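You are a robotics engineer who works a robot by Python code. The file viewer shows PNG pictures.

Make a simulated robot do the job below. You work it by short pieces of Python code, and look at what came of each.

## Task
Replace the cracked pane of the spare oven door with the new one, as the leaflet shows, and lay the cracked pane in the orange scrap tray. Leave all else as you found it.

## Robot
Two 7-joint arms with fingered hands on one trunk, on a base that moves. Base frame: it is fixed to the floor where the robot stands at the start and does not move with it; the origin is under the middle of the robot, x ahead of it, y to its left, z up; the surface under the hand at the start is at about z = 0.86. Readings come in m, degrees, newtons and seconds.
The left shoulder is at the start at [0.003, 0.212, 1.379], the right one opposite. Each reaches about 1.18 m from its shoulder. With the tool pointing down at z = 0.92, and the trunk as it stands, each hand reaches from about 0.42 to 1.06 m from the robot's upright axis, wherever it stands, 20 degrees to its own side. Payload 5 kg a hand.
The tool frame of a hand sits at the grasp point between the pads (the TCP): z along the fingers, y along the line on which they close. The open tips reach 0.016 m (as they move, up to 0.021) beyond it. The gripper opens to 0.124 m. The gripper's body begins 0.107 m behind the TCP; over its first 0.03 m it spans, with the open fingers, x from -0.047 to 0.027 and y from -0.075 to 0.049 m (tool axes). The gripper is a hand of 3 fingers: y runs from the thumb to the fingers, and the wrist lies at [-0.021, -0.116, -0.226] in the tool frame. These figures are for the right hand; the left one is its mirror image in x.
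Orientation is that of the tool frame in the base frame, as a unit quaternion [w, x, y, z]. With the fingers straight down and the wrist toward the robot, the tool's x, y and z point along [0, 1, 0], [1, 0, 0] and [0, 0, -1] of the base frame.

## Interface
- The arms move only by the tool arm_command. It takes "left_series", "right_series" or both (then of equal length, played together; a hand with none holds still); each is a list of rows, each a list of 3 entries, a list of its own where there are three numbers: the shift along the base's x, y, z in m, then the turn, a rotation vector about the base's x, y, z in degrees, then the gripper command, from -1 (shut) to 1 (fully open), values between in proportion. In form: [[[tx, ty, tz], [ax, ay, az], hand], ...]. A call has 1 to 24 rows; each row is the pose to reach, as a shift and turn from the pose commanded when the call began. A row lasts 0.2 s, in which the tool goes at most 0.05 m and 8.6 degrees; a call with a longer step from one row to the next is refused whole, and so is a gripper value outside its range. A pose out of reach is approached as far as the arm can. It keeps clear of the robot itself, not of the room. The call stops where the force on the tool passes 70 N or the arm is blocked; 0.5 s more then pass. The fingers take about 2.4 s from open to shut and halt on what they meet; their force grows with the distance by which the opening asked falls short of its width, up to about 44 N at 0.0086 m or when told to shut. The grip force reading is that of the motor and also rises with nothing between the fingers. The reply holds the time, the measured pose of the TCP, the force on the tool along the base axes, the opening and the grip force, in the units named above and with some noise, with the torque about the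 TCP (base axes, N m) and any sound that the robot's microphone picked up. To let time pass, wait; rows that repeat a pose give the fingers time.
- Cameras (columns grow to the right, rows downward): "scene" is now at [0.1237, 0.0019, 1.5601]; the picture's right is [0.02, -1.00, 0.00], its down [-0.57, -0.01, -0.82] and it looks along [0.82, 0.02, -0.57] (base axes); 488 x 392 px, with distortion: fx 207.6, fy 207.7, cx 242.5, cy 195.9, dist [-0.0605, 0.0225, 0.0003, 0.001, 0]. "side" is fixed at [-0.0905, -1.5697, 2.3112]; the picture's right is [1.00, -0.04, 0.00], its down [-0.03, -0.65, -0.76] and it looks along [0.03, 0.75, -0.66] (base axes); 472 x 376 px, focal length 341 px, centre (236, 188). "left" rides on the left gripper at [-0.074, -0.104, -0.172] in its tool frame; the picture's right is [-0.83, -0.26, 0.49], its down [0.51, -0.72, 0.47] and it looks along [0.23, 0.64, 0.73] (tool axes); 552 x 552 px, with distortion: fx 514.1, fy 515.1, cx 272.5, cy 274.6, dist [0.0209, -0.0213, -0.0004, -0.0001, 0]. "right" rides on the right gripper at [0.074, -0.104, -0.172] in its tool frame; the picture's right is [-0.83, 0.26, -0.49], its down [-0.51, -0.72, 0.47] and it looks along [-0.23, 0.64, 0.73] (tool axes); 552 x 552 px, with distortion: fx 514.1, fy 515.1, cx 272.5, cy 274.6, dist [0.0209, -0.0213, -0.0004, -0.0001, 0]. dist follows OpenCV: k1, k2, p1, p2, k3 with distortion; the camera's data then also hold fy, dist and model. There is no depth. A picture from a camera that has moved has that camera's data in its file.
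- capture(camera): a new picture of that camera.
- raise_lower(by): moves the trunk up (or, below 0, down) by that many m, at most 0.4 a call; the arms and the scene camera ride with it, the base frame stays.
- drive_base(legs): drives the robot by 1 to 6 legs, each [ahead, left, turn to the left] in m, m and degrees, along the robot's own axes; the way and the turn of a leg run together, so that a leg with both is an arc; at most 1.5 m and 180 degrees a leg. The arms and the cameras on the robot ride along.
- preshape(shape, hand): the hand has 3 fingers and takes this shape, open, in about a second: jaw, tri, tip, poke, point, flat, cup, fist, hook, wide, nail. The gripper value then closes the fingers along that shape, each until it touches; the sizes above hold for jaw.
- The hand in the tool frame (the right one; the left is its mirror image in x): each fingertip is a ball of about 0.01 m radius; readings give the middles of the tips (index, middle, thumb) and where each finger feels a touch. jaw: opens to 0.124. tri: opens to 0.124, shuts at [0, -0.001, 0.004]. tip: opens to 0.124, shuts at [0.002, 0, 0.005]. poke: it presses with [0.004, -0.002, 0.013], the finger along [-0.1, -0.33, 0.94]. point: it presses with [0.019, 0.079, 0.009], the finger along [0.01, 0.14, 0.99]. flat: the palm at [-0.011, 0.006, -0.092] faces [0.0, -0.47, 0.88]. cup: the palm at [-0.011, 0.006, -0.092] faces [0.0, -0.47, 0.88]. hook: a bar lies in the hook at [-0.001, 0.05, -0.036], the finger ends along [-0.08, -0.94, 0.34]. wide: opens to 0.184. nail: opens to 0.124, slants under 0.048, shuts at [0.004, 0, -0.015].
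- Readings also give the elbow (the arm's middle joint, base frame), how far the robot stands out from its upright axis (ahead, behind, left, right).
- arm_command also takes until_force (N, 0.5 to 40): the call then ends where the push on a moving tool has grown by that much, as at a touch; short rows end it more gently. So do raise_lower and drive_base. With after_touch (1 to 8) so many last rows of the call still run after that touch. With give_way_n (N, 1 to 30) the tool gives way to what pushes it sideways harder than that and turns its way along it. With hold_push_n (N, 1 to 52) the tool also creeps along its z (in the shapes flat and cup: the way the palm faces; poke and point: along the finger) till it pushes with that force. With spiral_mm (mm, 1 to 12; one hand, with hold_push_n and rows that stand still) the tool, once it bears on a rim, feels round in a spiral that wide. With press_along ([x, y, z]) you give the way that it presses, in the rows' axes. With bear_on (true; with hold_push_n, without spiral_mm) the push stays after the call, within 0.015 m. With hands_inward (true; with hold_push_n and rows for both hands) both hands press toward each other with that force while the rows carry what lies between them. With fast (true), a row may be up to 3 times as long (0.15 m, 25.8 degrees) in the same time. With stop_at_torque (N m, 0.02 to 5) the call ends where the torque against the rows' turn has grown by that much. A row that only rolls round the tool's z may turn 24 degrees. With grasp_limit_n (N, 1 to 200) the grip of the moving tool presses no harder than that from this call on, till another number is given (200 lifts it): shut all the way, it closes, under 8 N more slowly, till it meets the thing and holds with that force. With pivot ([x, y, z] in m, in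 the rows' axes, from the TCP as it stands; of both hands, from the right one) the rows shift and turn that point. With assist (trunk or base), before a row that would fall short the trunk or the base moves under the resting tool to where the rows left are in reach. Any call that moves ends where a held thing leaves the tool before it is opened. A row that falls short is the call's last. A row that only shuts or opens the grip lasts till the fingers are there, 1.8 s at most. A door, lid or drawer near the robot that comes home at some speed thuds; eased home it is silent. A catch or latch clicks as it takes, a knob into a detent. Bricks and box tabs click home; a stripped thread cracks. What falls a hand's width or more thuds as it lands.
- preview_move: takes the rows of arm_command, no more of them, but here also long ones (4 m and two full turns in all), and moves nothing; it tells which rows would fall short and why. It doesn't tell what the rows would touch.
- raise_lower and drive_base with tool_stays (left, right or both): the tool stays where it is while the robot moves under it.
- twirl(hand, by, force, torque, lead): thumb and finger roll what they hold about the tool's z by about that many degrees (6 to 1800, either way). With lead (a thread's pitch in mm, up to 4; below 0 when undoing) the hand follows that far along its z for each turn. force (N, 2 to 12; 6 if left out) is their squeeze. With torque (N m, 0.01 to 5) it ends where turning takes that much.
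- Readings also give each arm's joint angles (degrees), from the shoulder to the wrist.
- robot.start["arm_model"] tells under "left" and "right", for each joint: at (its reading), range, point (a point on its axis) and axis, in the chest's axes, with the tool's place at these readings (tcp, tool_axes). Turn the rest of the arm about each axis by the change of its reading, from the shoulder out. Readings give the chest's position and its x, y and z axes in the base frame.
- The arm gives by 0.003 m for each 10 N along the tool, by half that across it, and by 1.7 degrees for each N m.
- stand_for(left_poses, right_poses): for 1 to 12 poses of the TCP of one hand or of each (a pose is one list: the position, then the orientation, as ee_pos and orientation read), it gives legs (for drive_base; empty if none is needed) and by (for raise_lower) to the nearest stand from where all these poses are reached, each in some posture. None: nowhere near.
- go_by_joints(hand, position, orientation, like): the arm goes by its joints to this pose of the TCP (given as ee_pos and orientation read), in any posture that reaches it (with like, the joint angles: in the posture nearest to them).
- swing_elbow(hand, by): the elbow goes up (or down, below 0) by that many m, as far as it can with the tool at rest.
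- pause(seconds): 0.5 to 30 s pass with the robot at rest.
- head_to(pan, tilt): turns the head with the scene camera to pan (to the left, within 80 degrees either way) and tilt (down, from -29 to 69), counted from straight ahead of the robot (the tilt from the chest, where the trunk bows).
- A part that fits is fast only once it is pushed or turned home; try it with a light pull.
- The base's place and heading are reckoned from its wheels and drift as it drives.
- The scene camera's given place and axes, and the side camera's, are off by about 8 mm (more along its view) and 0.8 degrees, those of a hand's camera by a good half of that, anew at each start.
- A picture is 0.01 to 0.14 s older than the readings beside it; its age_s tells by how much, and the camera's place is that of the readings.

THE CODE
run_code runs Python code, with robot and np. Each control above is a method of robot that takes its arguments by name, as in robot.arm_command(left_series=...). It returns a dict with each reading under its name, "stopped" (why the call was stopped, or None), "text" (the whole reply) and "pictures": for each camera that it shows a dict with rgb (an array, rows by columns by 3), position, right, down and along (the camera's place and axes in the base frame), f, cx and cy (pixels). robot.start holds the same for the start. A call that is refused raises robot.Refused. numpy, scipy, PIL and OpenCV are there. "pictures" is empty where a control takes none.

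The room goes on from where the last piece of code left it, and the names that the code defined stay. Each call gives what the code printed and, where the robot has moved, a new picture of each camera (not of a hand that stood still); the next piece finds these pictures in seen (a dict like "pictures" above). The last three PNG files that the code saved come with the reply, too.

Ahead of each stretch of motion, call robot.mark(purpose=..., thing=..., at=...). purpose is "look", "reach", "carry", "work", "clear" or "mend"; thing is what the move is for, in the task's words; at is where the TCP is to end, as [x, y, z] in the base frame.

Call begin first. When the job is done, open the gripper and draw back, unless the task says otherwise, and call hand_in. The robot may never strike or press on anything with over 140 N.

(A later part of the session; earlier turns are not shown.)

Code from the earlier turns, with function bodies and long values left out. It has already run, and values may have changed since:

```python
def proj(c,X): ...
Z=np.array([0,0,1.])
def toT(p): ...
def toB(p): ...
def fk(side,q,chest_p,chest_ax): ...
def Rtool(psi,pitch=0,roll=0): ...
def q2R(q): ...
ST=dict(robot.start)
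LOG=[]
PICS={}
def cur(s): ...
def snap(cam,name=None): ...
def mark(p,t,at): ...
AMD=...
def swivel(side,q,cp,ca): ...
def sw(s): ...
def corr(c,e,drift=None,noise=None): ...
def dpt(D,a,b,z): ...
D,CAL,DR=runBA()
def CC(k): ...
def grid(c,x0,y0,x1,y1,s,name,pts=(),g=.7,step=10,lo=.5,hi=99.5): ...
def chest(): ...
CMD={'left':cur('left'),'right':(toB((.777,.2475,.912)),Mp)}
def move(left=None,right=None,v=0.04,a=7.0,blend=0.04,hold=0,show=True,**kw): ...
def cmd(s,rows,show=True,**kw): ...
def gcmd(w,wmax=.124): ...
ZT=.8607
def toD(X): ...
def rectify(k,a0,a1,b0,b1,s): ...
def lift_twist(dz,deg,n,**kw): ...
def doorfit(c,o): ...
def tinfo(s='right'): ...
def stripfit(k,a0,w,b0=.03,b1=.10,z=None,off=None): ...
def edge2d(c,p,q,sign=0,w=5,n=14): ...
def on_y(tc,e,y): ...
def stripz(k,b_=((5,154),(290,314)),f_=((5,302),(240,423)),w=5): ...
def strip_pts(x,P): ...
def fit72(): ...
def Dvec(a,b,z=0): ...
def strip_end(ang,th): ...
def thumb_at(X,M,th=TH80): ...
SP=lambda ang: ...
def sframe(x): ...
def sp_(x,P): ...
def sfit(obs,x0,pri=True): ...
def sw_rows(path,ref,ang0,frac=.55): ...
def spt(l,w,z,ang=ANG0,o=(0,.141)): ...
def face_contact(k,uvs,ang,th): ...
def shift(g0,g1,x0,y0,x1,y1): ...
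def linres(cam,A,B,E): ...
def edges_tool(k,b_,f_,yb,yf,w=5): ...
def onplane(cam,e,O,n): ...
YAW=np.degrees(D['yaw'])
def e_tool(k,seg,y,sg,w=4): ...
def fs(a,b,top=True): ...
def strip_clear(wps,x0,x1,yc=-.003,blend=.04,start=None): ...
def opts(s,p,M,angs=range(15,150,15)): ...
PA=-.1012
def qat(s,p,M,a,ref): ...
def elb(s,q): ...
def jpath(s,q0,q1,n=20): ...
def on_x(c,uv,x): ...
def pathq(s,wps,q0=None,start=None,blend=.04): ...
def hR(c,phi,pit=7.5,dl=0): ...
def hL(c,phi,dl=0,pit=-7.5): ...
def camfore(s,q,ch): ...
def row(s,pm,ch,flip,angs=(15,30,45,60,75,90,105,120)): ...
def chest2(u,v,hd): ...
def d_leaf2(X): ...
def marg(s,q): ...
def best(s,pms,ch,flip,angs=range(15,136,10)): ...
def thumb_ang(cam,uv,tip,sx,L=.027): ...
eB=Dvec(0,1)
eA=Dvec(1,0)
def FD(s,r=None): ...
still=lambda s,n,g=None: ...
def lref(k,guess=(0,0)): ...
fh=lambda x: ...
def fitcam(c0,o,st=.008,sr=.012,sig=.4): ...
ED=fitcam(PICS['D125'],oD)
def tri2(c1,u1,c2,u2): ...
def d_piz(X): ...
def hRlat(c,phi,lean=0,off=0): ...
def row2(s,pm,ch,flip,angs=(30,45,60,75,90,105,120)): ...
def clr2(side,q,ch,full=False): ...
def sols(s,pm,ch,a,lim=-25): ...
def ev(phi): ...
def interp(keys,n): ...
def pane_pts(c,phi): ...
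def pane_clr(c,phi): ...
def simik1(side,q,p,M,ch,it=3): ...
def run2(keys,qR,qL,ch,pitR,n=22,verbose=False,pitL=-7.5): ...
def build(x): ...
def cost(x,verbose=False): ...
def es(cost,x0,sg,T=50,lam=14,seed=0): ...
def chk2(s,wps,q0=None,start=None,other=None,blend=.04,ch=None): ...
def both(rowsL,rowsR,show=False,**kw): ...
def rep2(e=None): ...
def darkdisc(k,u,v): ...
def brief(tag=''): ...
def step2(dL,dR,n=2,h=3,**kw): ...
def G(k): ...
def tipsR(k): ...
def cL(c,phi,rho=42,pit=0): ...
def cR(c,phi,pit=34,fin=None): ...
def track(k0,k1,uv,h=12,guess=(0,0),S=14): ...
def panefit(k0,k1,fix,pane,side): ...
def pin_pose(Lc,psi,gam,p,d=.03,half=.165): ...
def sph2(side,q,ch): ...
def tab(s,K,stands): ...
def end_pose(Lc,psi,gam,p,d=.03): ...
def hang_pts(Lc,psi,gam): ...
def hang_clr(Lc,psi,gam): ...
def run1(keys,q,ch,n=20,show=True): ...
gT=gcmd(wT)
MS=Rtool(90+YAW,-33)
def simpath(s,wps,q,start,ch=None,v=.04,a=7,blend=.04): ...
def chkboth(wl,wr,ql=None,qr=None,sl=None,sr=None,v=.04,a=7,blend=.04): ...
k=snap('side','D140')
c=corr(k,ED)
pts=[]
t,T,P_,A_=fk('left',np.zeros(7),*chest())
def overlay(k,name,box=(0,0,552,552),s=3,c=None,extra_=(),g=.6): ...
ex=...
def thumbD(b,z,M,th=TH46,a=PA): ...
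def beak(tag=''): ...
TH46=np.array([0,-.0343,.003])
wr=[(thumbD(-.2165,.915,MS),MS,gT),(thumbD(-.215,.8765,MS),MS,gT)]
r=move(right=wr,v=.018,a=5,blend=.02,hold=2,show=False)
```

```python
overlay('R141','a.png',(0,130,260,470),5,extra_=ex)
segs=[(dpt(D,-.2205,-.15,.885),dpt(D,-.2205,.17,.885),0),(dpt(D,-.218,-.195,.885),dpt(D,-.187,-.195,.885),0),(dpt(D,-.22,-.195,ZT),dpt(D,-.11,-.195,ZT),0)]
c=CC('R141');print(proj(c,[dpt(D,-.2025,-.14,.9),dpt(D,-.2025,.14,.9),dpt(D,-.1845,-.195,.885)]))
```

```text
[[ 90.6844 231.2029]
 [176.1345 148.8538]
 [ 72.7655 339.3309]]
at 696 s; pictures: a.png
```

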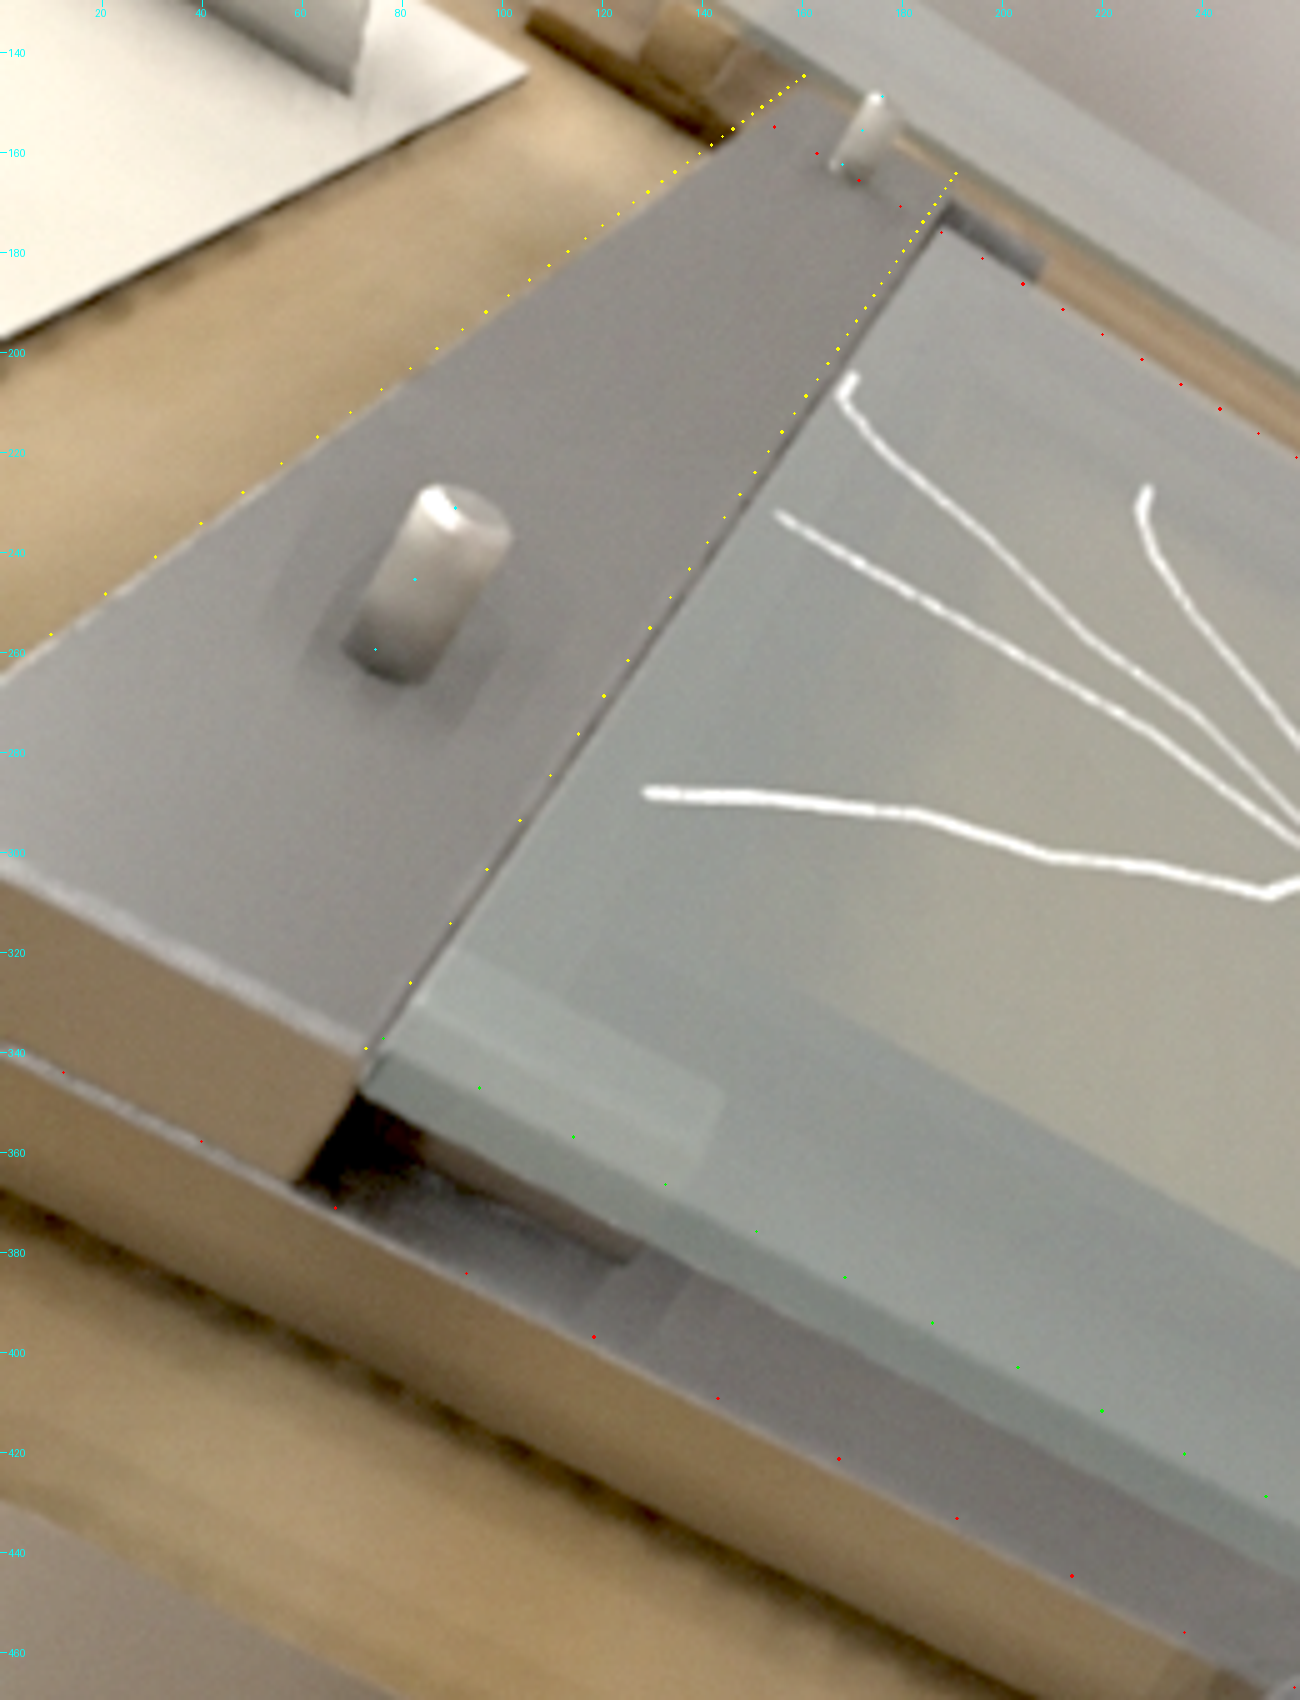

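```python
def bz(b,z,a=0): return eB*b+Z*z+eA*a
rows=[[bz(.002,-.002),[0,0,0],gT],[bz(.005,-.004),[0,0,0],gT],[bz(.008,-.0045),[0,0,0],gT],[bz(.0105,-.0045),[0,0,0],gT]]+[[bz(.0115,-.0045),[0,0,0],gT]]*3
r=cmd('right',rows,show=False);print(r['stopped']);beak();snap('right','R142');snap('left','L142')
grid(PICS['R142'],0,300,330,552,5,'a.png',g=.55,step=20)
```

```text
None
 697.3 F a,b,z [-0.7 -1.7  0.8] w 0.0461 gf 0.0 tq [-0.07  0.03  0.  ] q [22, 43, -25, 95, 108, -49, -71] sw 56.7
      0 [ 7.6 31.9  4.4] D [-0.1069 -0.1466  0.9106] 
      1 [-15.1  33.3   4.2] D [-0.0842 -0.1456  0.9117] 
      2 [  0.5 -34.8   3.7] D [-0.0997 -0.2029  0.8748] touch a,b,z [ 0.7  8.5 -1.1]
at 697 s; pictures: scene, right, side, a.png
```

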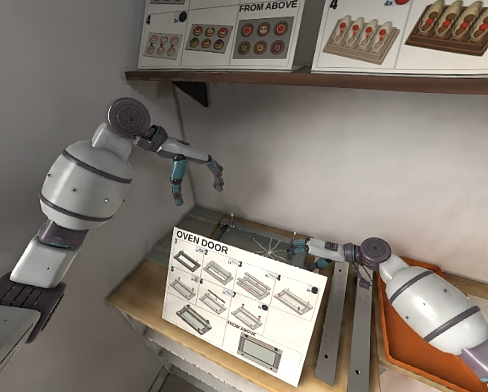

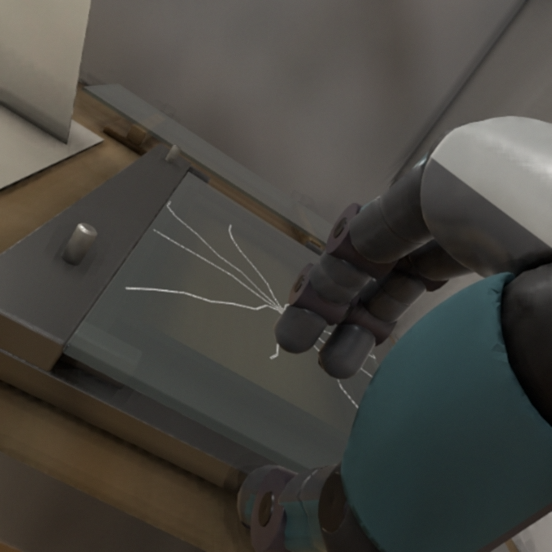

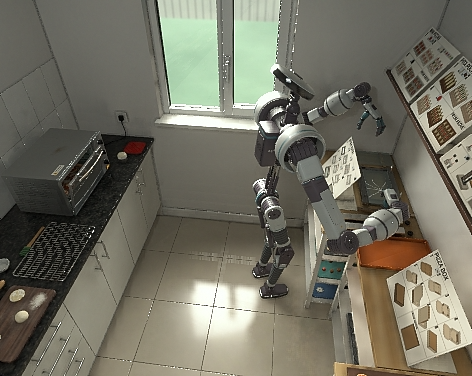

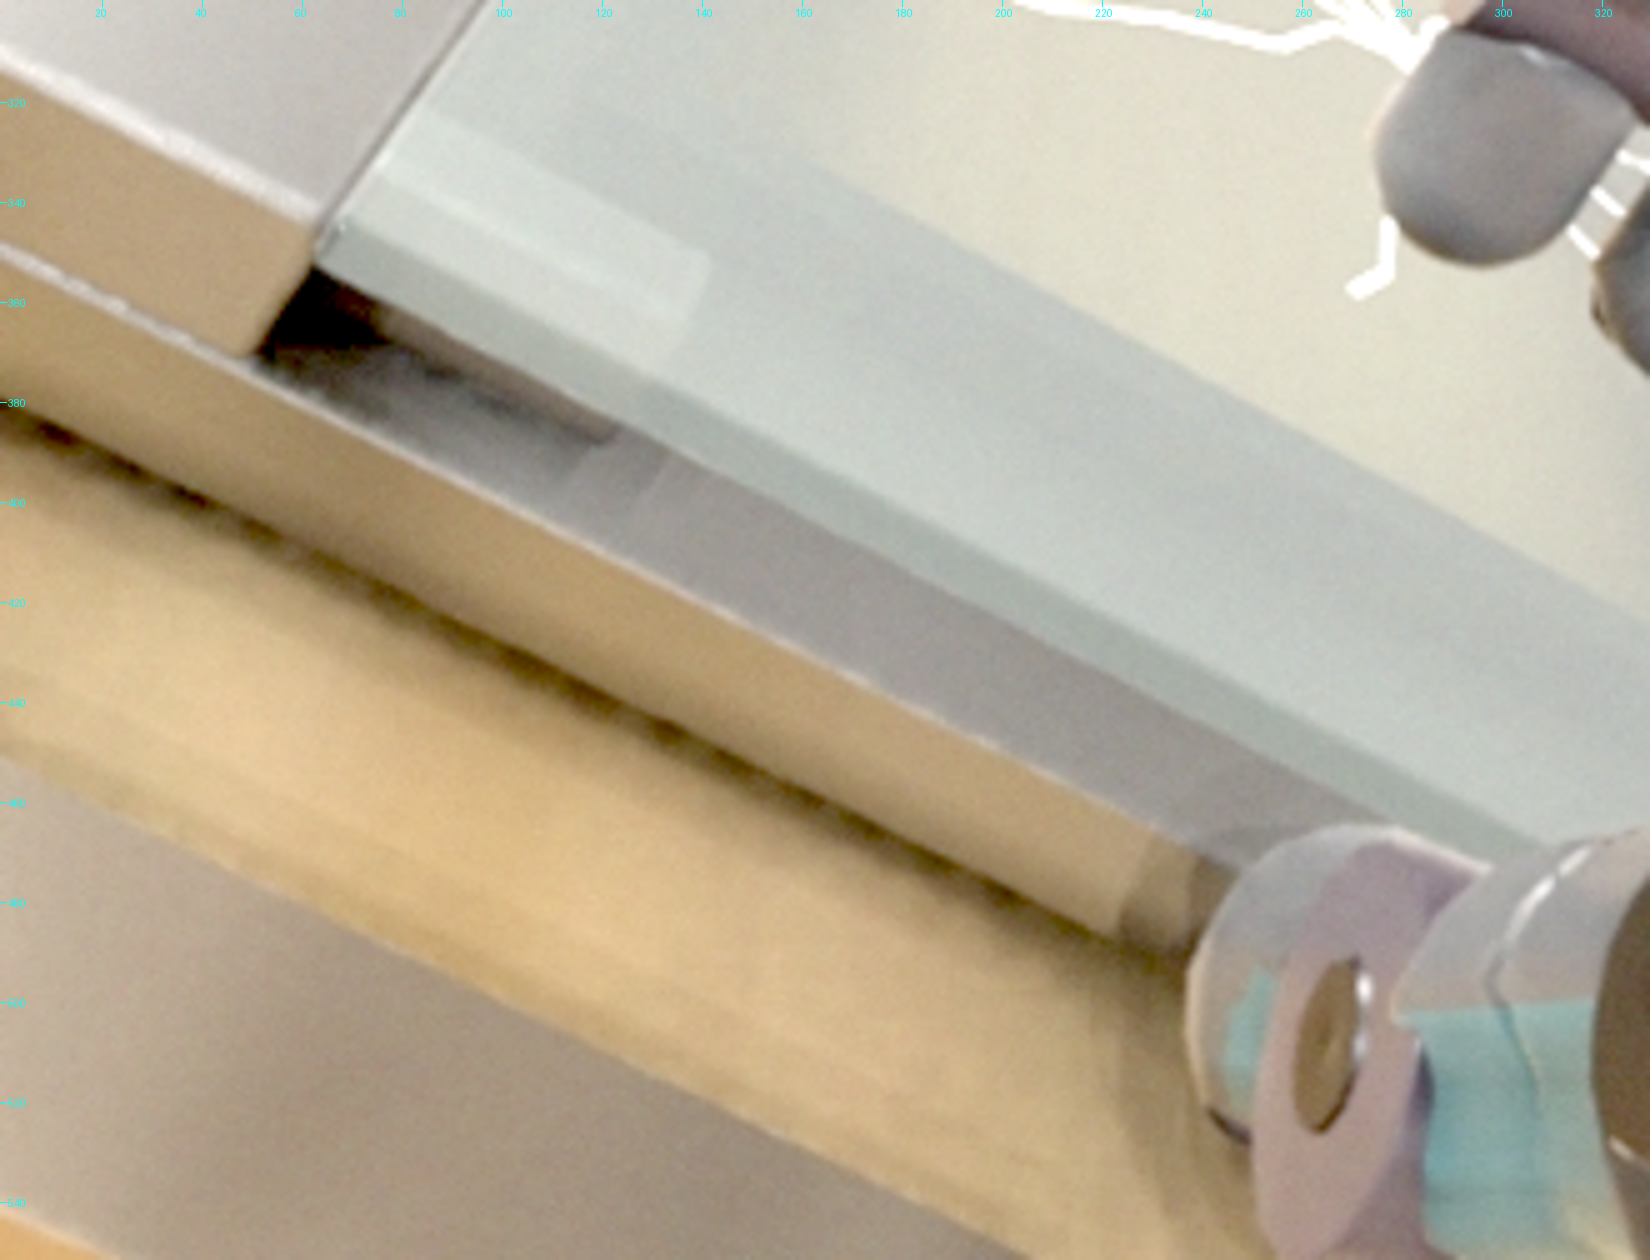

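```python
path=[(.001,.003),(.002,.006),(.004,.009),(.007,.012),(.012,.014),(.018,.016),(.025,.017),(.030,.018)]
rows=[[bz(b,z),[0,0,0],gT] for b,z in path];rows+=[rows[-1]]*2
mark('work','cracked pane',CMD['right'][0]+bz(.03,.018))
r=cmd('right',rows,show=False);print(r['stopped']);beak();snap('right','R143');snap('left','L143')
grid(PICS['R143'],0,120,400,552,4,'a.png',g=.55,step=20);overlay('L143','b.png',(220,140,552,552),4,extra_=ex)
```

```text
None
 699.8 F a,b,z [-0.3 -7.2  7. ] w 0.0472 gf 0.0 tq [-0.41  0.02 -0.01] q [24, 43, -27, 96, 104, -48, -66] sw 55.6
      0 [ 7.6 31.9  4.4] D [-0.1073 -0.1196  0.9292] 
      1 [-15.1  33.3   4.2] D [-0.0846 -0.1186  0.9303] 
      2 [ -1.6 -36.2   2.9] D [-0.098  -0.1779  0.8941] touch a,b,z [  1.9   4.6 -10.8]
at 700 s; pictures: scene, right, side, a.png, b.png
```

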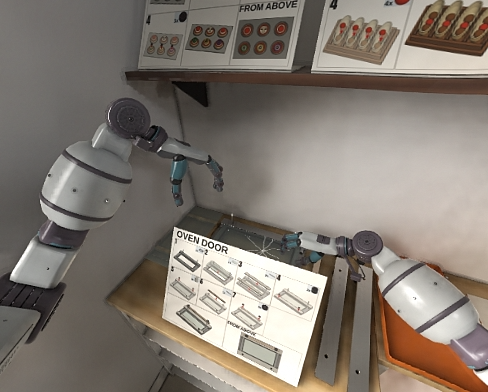

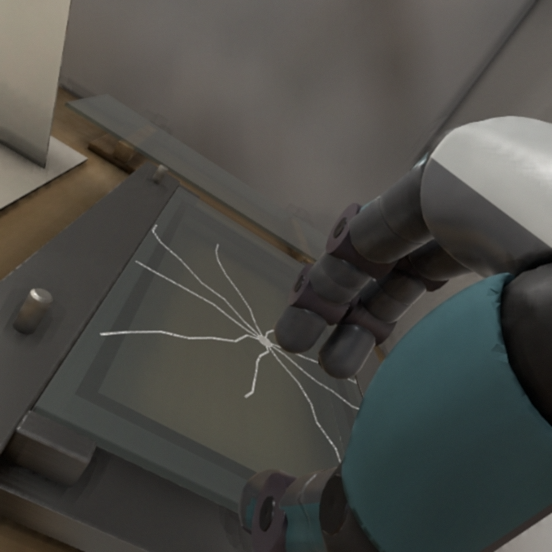

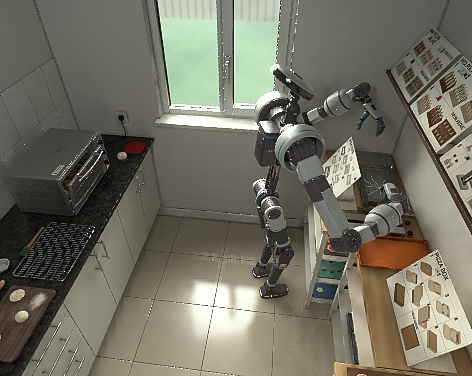

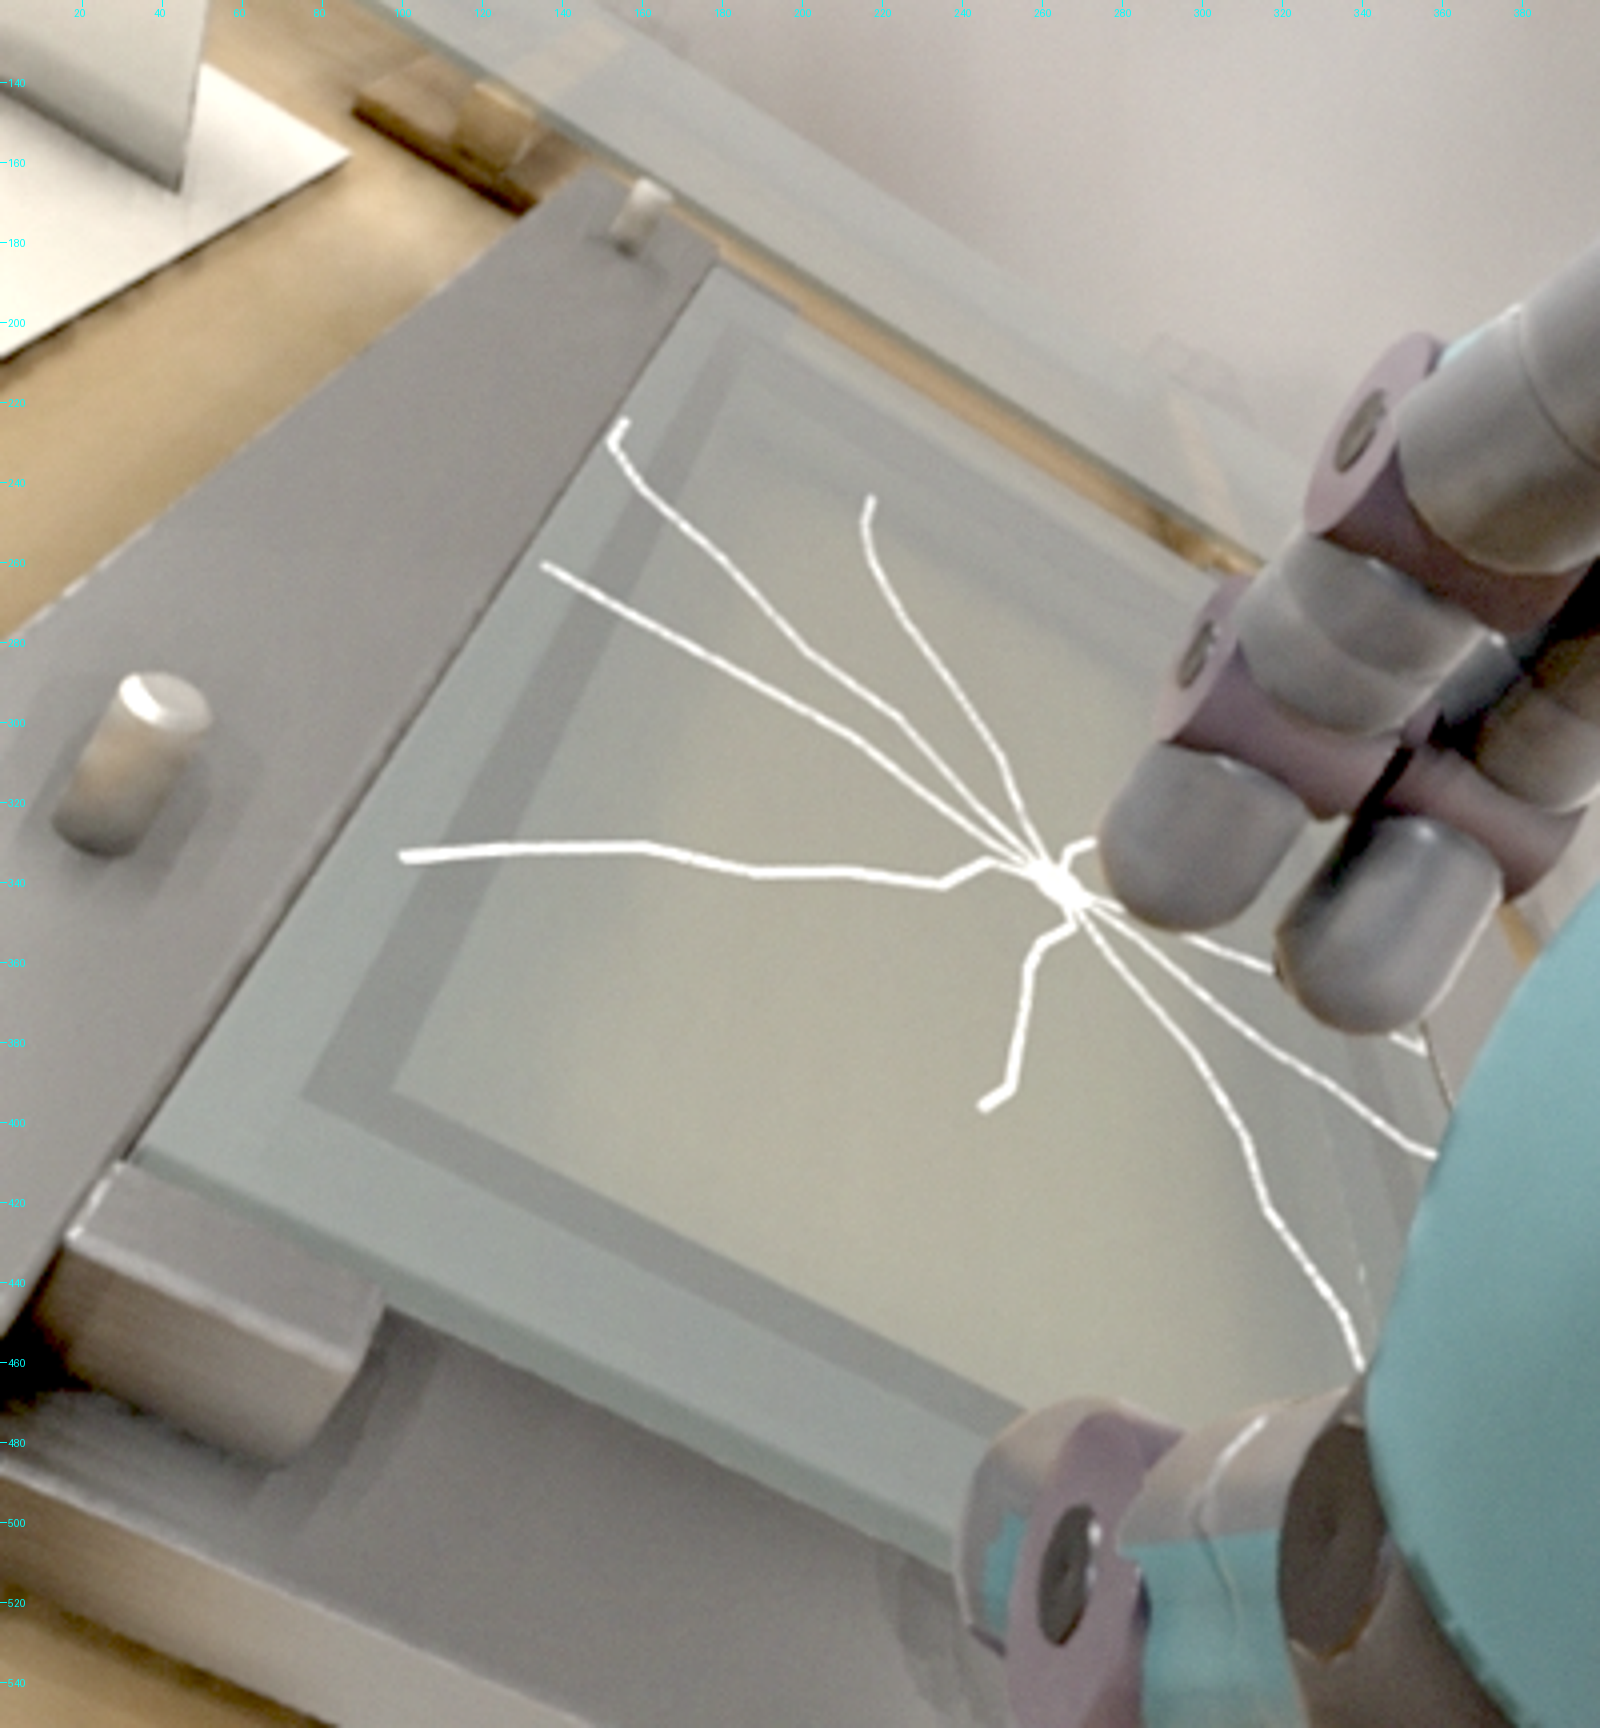

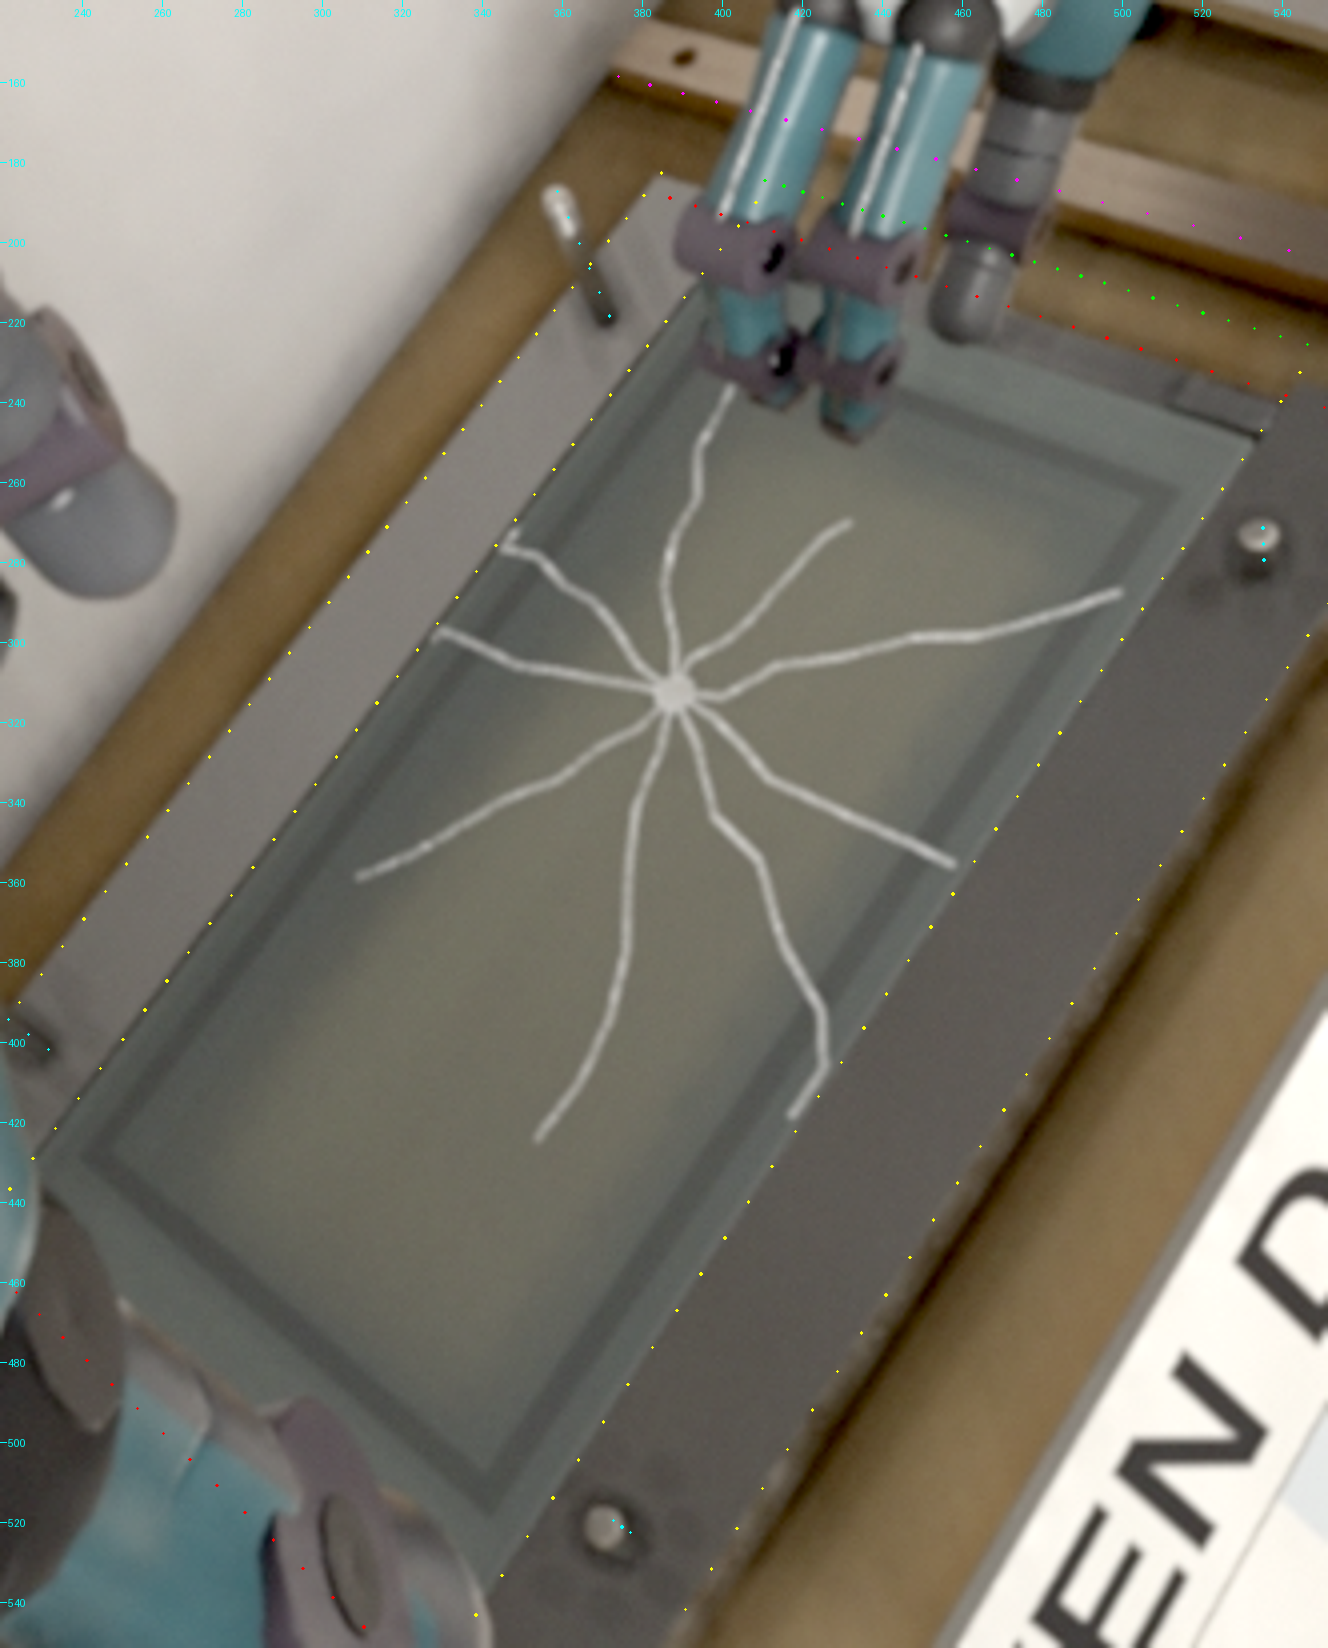

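```python
def showlog(i):
    L=LOG[i];o=[]
    for s in('left','right'):
        if s+'_ee_pos' not in L: continue
        p=np.array(L[s+'_ee_pos']);M=q2R(L[s+'_orientation']);t=np.array(L[s+'_fingertips']);to=L.get(s+'_touch') or [None]*3;f=np.array(L.get(s+'_mean force',L[s+'_force']))
        if p[2]>.97: continue
        y=toT(M[:,1]);ps=np.degrees(np.arctan2(y[1],y[0]));pi_=np.degrees(np.arcsin(-y[2]))
        x='%s ps%d p%d w%.3f F%s'%(s[0],ps,pi_,L[s+'_grip_width'],np.array([f@eB,f[2]]).round(1).tolist())
        ii=[j for j in range(3) if to[j] is not None] or [int(np.argmin([(p+M@a)[2] for a in t]))]
        for j in ii:
            d=toD(p+M@t[j]);x+=' [%d b%.1f z%.1f'%(j,d[1]*1000,d[2]*1000)
            if to[j] is not None: e=M@(np.array(to[j])-t[j]);x+=' t%.1f,%.1f'%(e@eB*1000,e[2]*1000)
            x+=']'
        o.append(x)
    print(i,L.get('clock'),(L.get('stopped') or '')[:30],{k:v for k,v in L.items() if 'sound' in k or 'heard' in k},' | '.join(o))
for i in range(len(LOG)):
    if LOG[i].get('clock',0)>560: showlog(i)
```

```text
193 560.1  {} r ps65 p0 w0.042 F[-0.9, 2.0] [0 b-36.6 z894.3 t-2.5,-10.6]
194 562.2  {} r ps65 p0 w0.024 F[0.6, 2.2] [0 b-47.5 z895.0 t-5.7,-1.9] [2 b-88.0 z897.2 t7.4,-0.5]
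195 564.8  {} r ps65 p0 w0.022 F[0.2, -0.7] [0 b-296.6 z875.3 t-6.8,1.8] [2 b-337.0 z878.3 t8.2,-0.1]
196 566.3 stopped in row 5 (right hand): {} r ps65 p0 w0.022 F[0.6, -0.4] [0 b-298.4 z874.2 t-6.3,-0.4] [2 b-339.4 z874.7 t7.8,-0.7]
197 568.4  {} r ps65 p0 w0.040 F[-0.0, 0.0] [0 b-287.8 z875.4]
198 573.1  {} r ps178 p5 w0.050 F[-0.4, -0.9] [0 b-9.6 z910.1]
199 574.4  {} r ps178 p5 w0.050 F[0.7, -0.3] [0 b-4.5 z890.9]
200 575.6  {} r ps178 p5 w0.050 F[0.1, 1.4] [2 b-2.6 z895.6 t4.4,-11.6]
201 577.6  {} r ps178 p5 w0.037 F[-0.2, 4.1] [0 b-5.6 z888.7 t1.9,-1.2] [2 b-5.5 z896.0 t1.5,-5.7]
202 579.3  {} r ps178 p5 w0.034 F[1.0, -1.0] [0 b-5.0 z910.8 t-0.1,-1.7] [2 b-3.7 z916.1 t4.6,-12.7]
203 581.0  {} r ps-179 p5 w0.034 F[1.2, 3.5] [0 b-4.3 z902.4 t-0.0,-0.6] [2 b-1.9 z908.1 t3.9,-11.3]
204 584.0  {} r ps-179 p5 w0.046 F[0.0, 0.1] [0 b-2.3 z905.6]
205 585.9  {} r ps-179 p0 w0.046 F[-0.3, 0.5] [0 b6.6 z931.2]
206 586.8  {} r ps-179 p0 w0.112 F[-0.3, 0.4] [1 b24.4 z911.5]
207 588.7  {} r ps-179 p-2 w0.066 F[0.3, 0.1] [2 b7.6 z897.7]
208 590.5  {} r ps-179 p-2 w0.065 F[-0.1, 2.3] [2 b8.3 z896.2 t-5.7,-12.0]
209 592.5  {} r ps-179 p-2 w0.037 F[-0.1, 1.4] [0 b-2.9 z896.1 t0.2,0.2] [1 b21.6 z896.6 t0.1,-1.0] [2 b8.4 z895.1 t-1.7,0.1]
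210 594.4  {} r ps-179 p-2 w0.037 F[-0.1, -0.6] [0 b-2.5 z924.5 t0.9,-0.4] [1 b21.9 z924.1 t1.0,-0.5] [2 b8.7 z922.4 t-0.9,-0.0]
211 597.6  {} r ps144 p-2 w0.037 F[-0.2, -0.9] [0 b-274.8 z932.3 t-4.0,-0.2] [1 b-255.9 z931.9 t-4.0,-1.1] [2 b-300.9 z930.8 t3.9,1.1]
212 600.9  {} r ps87 p-2 w0.037 F[0.1, -0.9] [0 b-295.4 z885.8 t-7.1,0.4] [1 b-296.2 z886.6 t-6.8,-0.3] [2 b-355.5 z885.2 t8.1,0.3]
213 602.5 stopped in row 6 (right hand): {} r ps87 p-2 w0.037 F[0.8, -0.6] [0 b-294.8 z878.4 t-6.7,-0.5] [1 b-295.6 z879.2 t-7.0,-0.7] [2 b-354.5 z878.2 t6.9,-0.9]
214 604.6  {} r ps87 p-2 w0.056 F[0.1, -0.3] [2 b-360.4 z879.9]
215 607.0  {} 
216 609.0  {} 
217 611.7  {} r ps-1 p0 w0.117 F[0.4, -0.4] [1 b-21.1 z964.4]
218 612.6  {} r ps-1 p0 w0.183 F[0.1, -0.9] [1 b-22.1 z984.7]
219 615.8  {} r ps-1 p0 w0.184 F[0.1, 0.8] [1 b-21.6 z985.4]
220 617.5 stopped (left hand): the arm w {} r ps-1 p0 w0.184 F[-0.2, 0.2] [1 b-19.9 z985.7]
221 619.7  {} l ps-77 p-7 w0.103 F[-0.5, -0.5] [2 b182.0 z919.5] | r ps-1 p0 w0.184 F[0.2, -0.1] [1 b-20.3 z984.7]
222 620.9  {} l ps-77 p-7 w0.103 F[1.0, 0.0] [2 b185.3 z890.7] | r ps-1 p0 w0.184 F[-0.8, -0.7] [1 b-20.2 z984.7]
223 622.7  {} l ps-77 p-7 w0.103 F[0.1, 0.0] [2 b186.2 z884.4] | r ps-1 p0 w0.184 F[0.2, 0.1] [1 b-20.3 z984.3]
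224 624.0  {} l ps-77 p-7 w0.098 F[0.1, 1.3] [2 b185.0 z881.4 t0.1,-8.0] | r ps-1 p0 w0.184 F[0.1, -0.1] [1 b-20.4 z984.2]
225 625.9  {} l ps-77 p-7 w0.101 F[0.8, -0.1] [2 b180.2 z883.5 t-10.3,0.7] | r ps-1 p0 w0.184 F[0.3, 0.2] [1 b-20.2 z984.4]
226 627.6  {} l ps-77 p-7 w0.100 F[5.2, 0.8] [2 b178.1 z884.8 t-10.2,-1.2] | r ps-1 p0 w0.184 F[-0.0, -0.0] [1 b-18.9 z985.8]
227 629.6  {} l ps-77 p-7 w0.100 F[8.3, -0.2] [2 b178.3 z883.5 t-8.0,-1.1] | r ps-1 p0 w0.184 F[0.0, 0.1] [1 b-18.7 z986.3]
228 630.5  {} l ps-77 p-7 w0.100 F[9.5, 0.0] [2 b180.1 z883.2 t-9.2,-0.6] | r ps-1 p0 w0.122 F[0.4, 0.4] [1 b-19.1 z964.7]
229 633.4  {} l ps-77 p-7 w0.100 F[10.2, 0.2] [2 b178.4 z882.5 t-7.9,-0.1]
230 634.6  {} l ps-77 p-7 w0.100 F[8.7, -0.2] [2 b178.3 z882.4 t-7.3,-0.7]
231 636.6  {} l ps-77 p-7 w0.100 F[8.4, 0.1] [2 b178.2 z882.5 t-8.0,-0.2] | r ps-90 p33 w0.110 F[-0.2, 0.1] [1 b-192.1 z911.3]
232 637.8  {} l ps-77 p-7 w0.100 F[8.5, 0.1] [2 b178.4 z883.3 t-9.0,0.2] | r ps-90 p33 w0.110 F[0.9, 0.0] [0 b-192.7 z889.6]
233 640.0  {} l ps-77 p-7 w0.100 F[8.5, 0.2] [2 b178.4 z883.3 t-7.7,-0.5] | r ps-90 p33 w0.108 F[-0.0, 1.2] [0 b-192.5 z883.6 t-1.9,-12.4]
234 642.5  {} l ps-77 p-7 w0.103 F[11.6, 0.8] [2 b177.3 z883.6 t-7.4,0.7] | r ps-90 p33 w0.110 F[-6.6, 1.9] [0 b-187.7 z884.2 t5.0,-2.7] [1 b-188.9 z884.9 t7.0,0.2]
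235 645.0  {} l ps-78 p-5 w0.102 F[16.3, 5.6] [2 b164.1 z892.5 t5.1,-9.9] | r ps-90 p31 w0.109 F[-16.2, 3.7] [0 b-184.8 z883.7 t3.9,-2.6] [1 b-185.5 z885.4 t7.0,-1.1]
236 647.3  {} l ps-77 p-6 w0.101 F[-1.8, 10.1] [2 b173.4 z894.6 t-1.0,-8.8] | r ps-90 p33 w0.109 F[-9.4, 1.8] [0 b-185.4 z882.6 t3.2,-2.9] [1 b-186.7 z884.3 t7.6,-1.2]
237 649.0  {} l ps-77 p-7 w0.115 F[0.1, -0.2] [2 b195.5 z893.9] | r ps-90 p33 w0.109 F[-1.2, 0.2] [0 b-185.3 z882.6 t3.5,-4.2]
238 652.5  {} l ps-77 p-7 w0.099 F[0.7, 0.4] [2 b182.0 z885.0 t-10.5,-0.8] | r ps-90 p33 w0.109 F[0.5, 4.5] [0 b-187.7 z883.4 t-1.1,-10.3]
239 655.4  {} l ps-77 p-7 w0.100 F[8.8, 1.2] [2 b180.2 z882.9 t-6.3,-1.9] | r ps-90 p32 w0.110 F[-11.5, 5.7] [0 b-184.6 z882.3 t2.7,-3.5] [1 b-185.6 z883.7 t7.9,-0.8]
240 659.2  {} l ps-77 p-7 w0.099 F[1.9, 0.1] [2 b168.2 z895.3 t5.0,-12.0] | r ps-90 p33 w0.109 F[-8.3, -1.3] [0 b-177.5 z896.5]
241 661.5  {} l ps-77 p-7 w0.099 F[1.3, 4.4] [2 b184.5 z883.5 t4.0,-9.6] | r ps-90 p33 w0.109 F[0.0, 1.7] [0 b-191.9 z883.0 t-0.5,-11.5]
242 663.6  {} l ps-77 p-6 w0.101 F[9.7, 4.9] [2 b183.1 z882.1 t-3.8,-2.9] | r ps-90 p33 w0.108 F[-1.7, 3.4] [0 b-183.8 z882.9 t0.8,-9.1] [1 b-184.0 z883.4 t9.0,-0.1]
243 665.1  {} l ps-77 p-6 w0.101 F[17.1, 4.7] [2 b182.8 z882.0 t-5.8,-0.6] | r ps-90 p32 w0.109 F[-5.1, 4.6] [0 b-183.0 z885.1 t2.0,-5.3] [1 b-183.2 z884.8 t8.5,0.5]
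244 666.5  {} l ps-78 p-6 w0.101 F[23.5, 3.8] [2 b183.5 z883.1 t-6.6,-0.3] | r ps-91 p32 w0.108 F[-10.3, 3.8] [0 b-185.2 z883.7 t5.5,-4.2] [1 b-184.9 z882.6 t8.0,1.7]
245 668.4  {} l ps-78 p-6 w0.101 F[24.6, 3.3] [2 b183.1 z883.3 t-6.9,-0.9] | r ps-91 p31 w0.110 F[-20.1, 2.7] [0 b-182.9 z883.1 t7.2,0.1] [1 b-182.9 z883.7 t6.9,0.1]
246 669.7  {} l ps-77 p-6 w0.102 F[24.4, 2.7] [2 b182.9 z883.4 t-6.3,-1.1] | r ps-91 p31 w0.110 F[-23.1, -3.2] [0 b-181.8 z883.8 t6.1,0.4] [1 b-182.6 z884.2 t8.0,-0.4]
247 670.8  {} l ps-77 p-6 w0.102 F[25.4, 3.1] [1 b67.6 z895.7 t-4.0,-10.9] [2 b182.8 z883.2 t-5.0,-1.3] | r ps-91 p31 w0.109 F[-24.8, -2.8] [0 b-182.7 z886.2 t6.8,0.6] [1 b-183.5 z887.0 t7.3,-0.2]
248 671.9  {} l ps-77 p-6 w0.101 F[25.4, 4.2] [1 b67.7 z896.0 t-4.1,-11.0] [2 b182.9 z883.3 t-5.5,-1.2] | r ps-91 p31 w0.109 F[-24.8, -2.4] [0 b-182.1 z889.3 t7.3,0.2] [1 b-181.1 z890.8 t6.4,-1.0]
249 673.0  {} l ps-77 p-7 w0.101 F[25.7, 4.9] [1 b67.0 z895.9 t-4.1,-10.8] [2 b182.6 z883.2 t-5.5,-1.0] | r ps-91 p31 w0.108 F[-24.4, -3.2] [0 b-182.4 z890.7 t7.3,-0.6] [1 b-181.9 z890.8 t6.8,-0.0]
250 674.3  {} l ps-77 p-7 w0.098 F[24.3, -0.0] [2 b178.0 z882.5 t-5.4,-1.8] | r ps-91 p31 w0.108 F[-22.7, 1.9] [0 b-177.8 z895.1 t-1.3,-9.2] [1 b-182.2 z894.1 t4.0,-7.9]
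251 675.6  {} l ps-78 p-7 w0.100 F[20.9, -2.7] [2 b178.0 z887.0 t-6.5,-1.1] | r ps-90 p31 w0.110 F[-19.3, 8.0] [0 b-177.5 z895.6 t-1.4,-10.4] [1 b-184.0 z893.6 t3.7,-7.7]
252 676.9  {} l ps-78 p-7 w0.100 F[18.9, -2.8] [2 b177.4 z890.6 t-7.0,-0.5] | r ps-90 p31 w0.110 F[-18.0, 9.0] [0 b-179.9 z895.2 t0.7,-7.8] [1 b-185.2 z894.7 t4.4,-10.1]
253 678.2  {} l ps-78 p-7 w0.099 F[18.1, -2.4] [2 b178.6 z894.7 t-6.9,-0.8] | r ps-90 p31 w0.109 F[-19.5, 5.2] [0 b-180.2 z897.9 t0.6,-9.2] [1 b-183.5 z895.3 t4.5,-8.9]
254 681.6  {} l ps-77 p-7 w0.100 F[-1.9, 5.3] [2 b174.7 z884.3 t7.6,-11.4] | r ps-90 p33 w0.109 F[0.7, -0.1] [0 b-183.5 z918.4]
255 687.6  {} 
256 689.1  {} 
257 691.3  {} 
258 693.2 stopped in row 8 (left hand):  {} r ps83 p-23 w0.045 F[0.1, -0.2] [2 b-221.1 z950.1]
259 695.7  {} r ps88 p-33 w0.045 F[-0.2, -0.1] [2 b-215.0 z879.3]
260 697.3  {} r ps88 p-33 w0.046 F[-1.7, 0.8] [2 b-202.9 z874.8 t8.5,-1.1]
261 699.8  {} r ps88 p-32 w0.047 F[-7.2, 7.0] [2 b-177.9 z894.1 t4.6,-10.8]
at 700 s; pictures: none, as the robot has not moved
```

```python
TH30=np.array([0,-.026,.0035]);g30=gcmd(.030)
PIV=np.array([.176,.8826])
def arc_pose(gam,p,L=.3575,th=TH30,off=0.):
    g=np.radians(gam);b=PIV[0]-L*np.cos(g)-off*np.sin(g);z=PIV[1]+L*np.sin(g)-off*np.cos(g);M=Rtool(90+YAW,-p);return thumbD(b,z,M,th),M
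def lowest(s,q):
    X,r_,nm=sph2(s,q,chest());o={}
    for x,rr,n in zip(X,r_,nm):
        if n not in o or x[2]-rr<o[n][2]: o[n]=(round(x[0],3),round(x[1],3),round(x[2]-rr,3))
    return {k:tuple(float(y) for y in v) for k,v in o.items() if k in('fore','wrist','cam','palm')}
q=np.array(ST['right_joint angles'],float);ch=chest()
for gam,p in((1,38),(1,44),(0,50),(2,52),(5,55),(10,58),(15,58),(20,58),(25,58),(30,55),(40,48),(50,40),(62,35),(75,30)):
    q=simik1('right',q,*arc_pose(gam,p),ch,12);print(gam,p,q.round(),round(swivel('right',q,*ch)),clr2('right',q,ch),lowest('right',q) if gam<11 else '')
```

```text
1 38 [ 20.  41. -23.  94. 112. -49. -75.] 54 (0.068, 'self:cam') {'fore': (0.803, -0.209, 0.948), 'wrist': (0.876, -0.123, 0.959), 'cam': (0.796, -0.096, 0.957), 'palm': (0.876, -0.029, 0.959)}
1 44 [ 18.  38. -19.  92. 118. -52. -82.] 51 (0.065, 'self:cam') {'fore': (0.799, -0.216, 0.926), 'wrist': (0.872, -0.129, 0.94), 'cam': (0.795, -0.105, 0.939), 'palm': (0.876, -0.038, 0.948)}
0 50 [ 16.  35. -16.  89. 123. -55. -88.] 47 (0.061, 'self:cam') {'fore': (0.795, -0.219, 0.899), 'wrist': (0.87, -0.134, 0.915), 'cam': (0.795, -0.111, 0.914), 'palm': (0.876, -0.047, 0.93)}
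2 52 [ 16.  35. -14.  89. 124. -56. -89.] 46 (0.06, 'self:cam') {'fore': (0.794, -0.22, 0.902), 'wrist': (0.87, -0.135, 0.92), 'cam': (0.795, -0.113, 0.92), 'palm': (0.876, -0.049, 0.938)}
5 55 [ 15.  34. -13.  90. 127. -56. -89.] 45 (0.059, 'self:cam') {'fore': (0.793, -0.221, 0.906), 'wrist': (0.882, -0.2, 0.926), 'cam': (0.795, -0.114, 0.929), 'palm': (0.875, -0.051, 0.951)}
10 58 [ 15.  34. -11.  92. 128. -56. -88.] 44 (0.058, 'self:cam') {'fore': (0.665, -0.294, 0.919), 'wrist': (0.883, -0.197, 0.943), 'cam': (0.795, -0.111, 0.95), 'palm': (0.875, -0.05, 0.975)}
15 58 [ 16.  35. -12.  95. 128. -54. -85.] 44 (0.06, 'self:cam') 
20 58 [ 18.  36. -13.  98. 127. -52. -81.] 45 (0.063, 'self:cam') 
25 58 [ 20.  37. -14. 100. 126. -50. -78.] 45 (0.066, 'self:cam') 
30 55 [ 23.  40. -17. 103. 122. -46. -71.] 47 (0.072, 'self:cam') 
40 48 [ 35.  44. -27. 106. 112. -41. -55.] 53 (0.083, 'self:cam') 
50 40 [ 49.  45. -39. 107. 101. -41. -37.] 58 (0.091, 'self:cam') 
62 35 [ 61.  40. -47. 104.  92. -44. -24.] 58 (0.074, 'shelf:wrist') 
75 30 [ 70.  31. -52.  97.  85. -49. -16.] 58 (0.029, 'shelf:wrist')
at 700 s; pictures: none, as the robot has not moved
```

```python
M50=Rtool(90+YAW,-50)
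print(toD(CMD['right'][0]+CMD['right'][1]@TH46))
wr=[(thumbD(-.188,.8935,MS),MS,gT),(thumbD(-.190,.890,M50,TH30),M50,g30),(thumbD(-.189,.8805,M50,TH30),M50,g30)]
mark('mend','cracked pane',wr[-1][0])
r=move(right=wr,v=.008,a=4,blend=.004,hold=3,show=False);print(r['stopped'],[k for k in r if 'leant' in k]);beak();snap('right','R144');snap('left','L144')
grid(PICS['R144'],0,250,400,552,4,'a.png',g=.55,step=20)
```

```text
[-0.1012 -0.1739  0.8909]
None ['the left forearm leant on something, up to 12 N']
 702.7 F a,b,z [0.  0.4 0.6] w 0.0289 gf 0.1 tq [-0.01  0.05  0.  ] q [16, 35, -15, 89, 122, -55, -89] sw 46.9
      0 [ 7.6 22.9  4.4] D [-0.1086 -0.1553  0.9195] 
      1 [-15.4  23.9   4.9] D [-0.0856 -0.1544  0.9201] 
      2 [  0.2 -24.8   2.4] D [-0.1012 -0.1877  0.8844] touch a,b,z [ -4.6   7.7 -12.5]
at 703 s; pictures: scene, right, side, a.png
```

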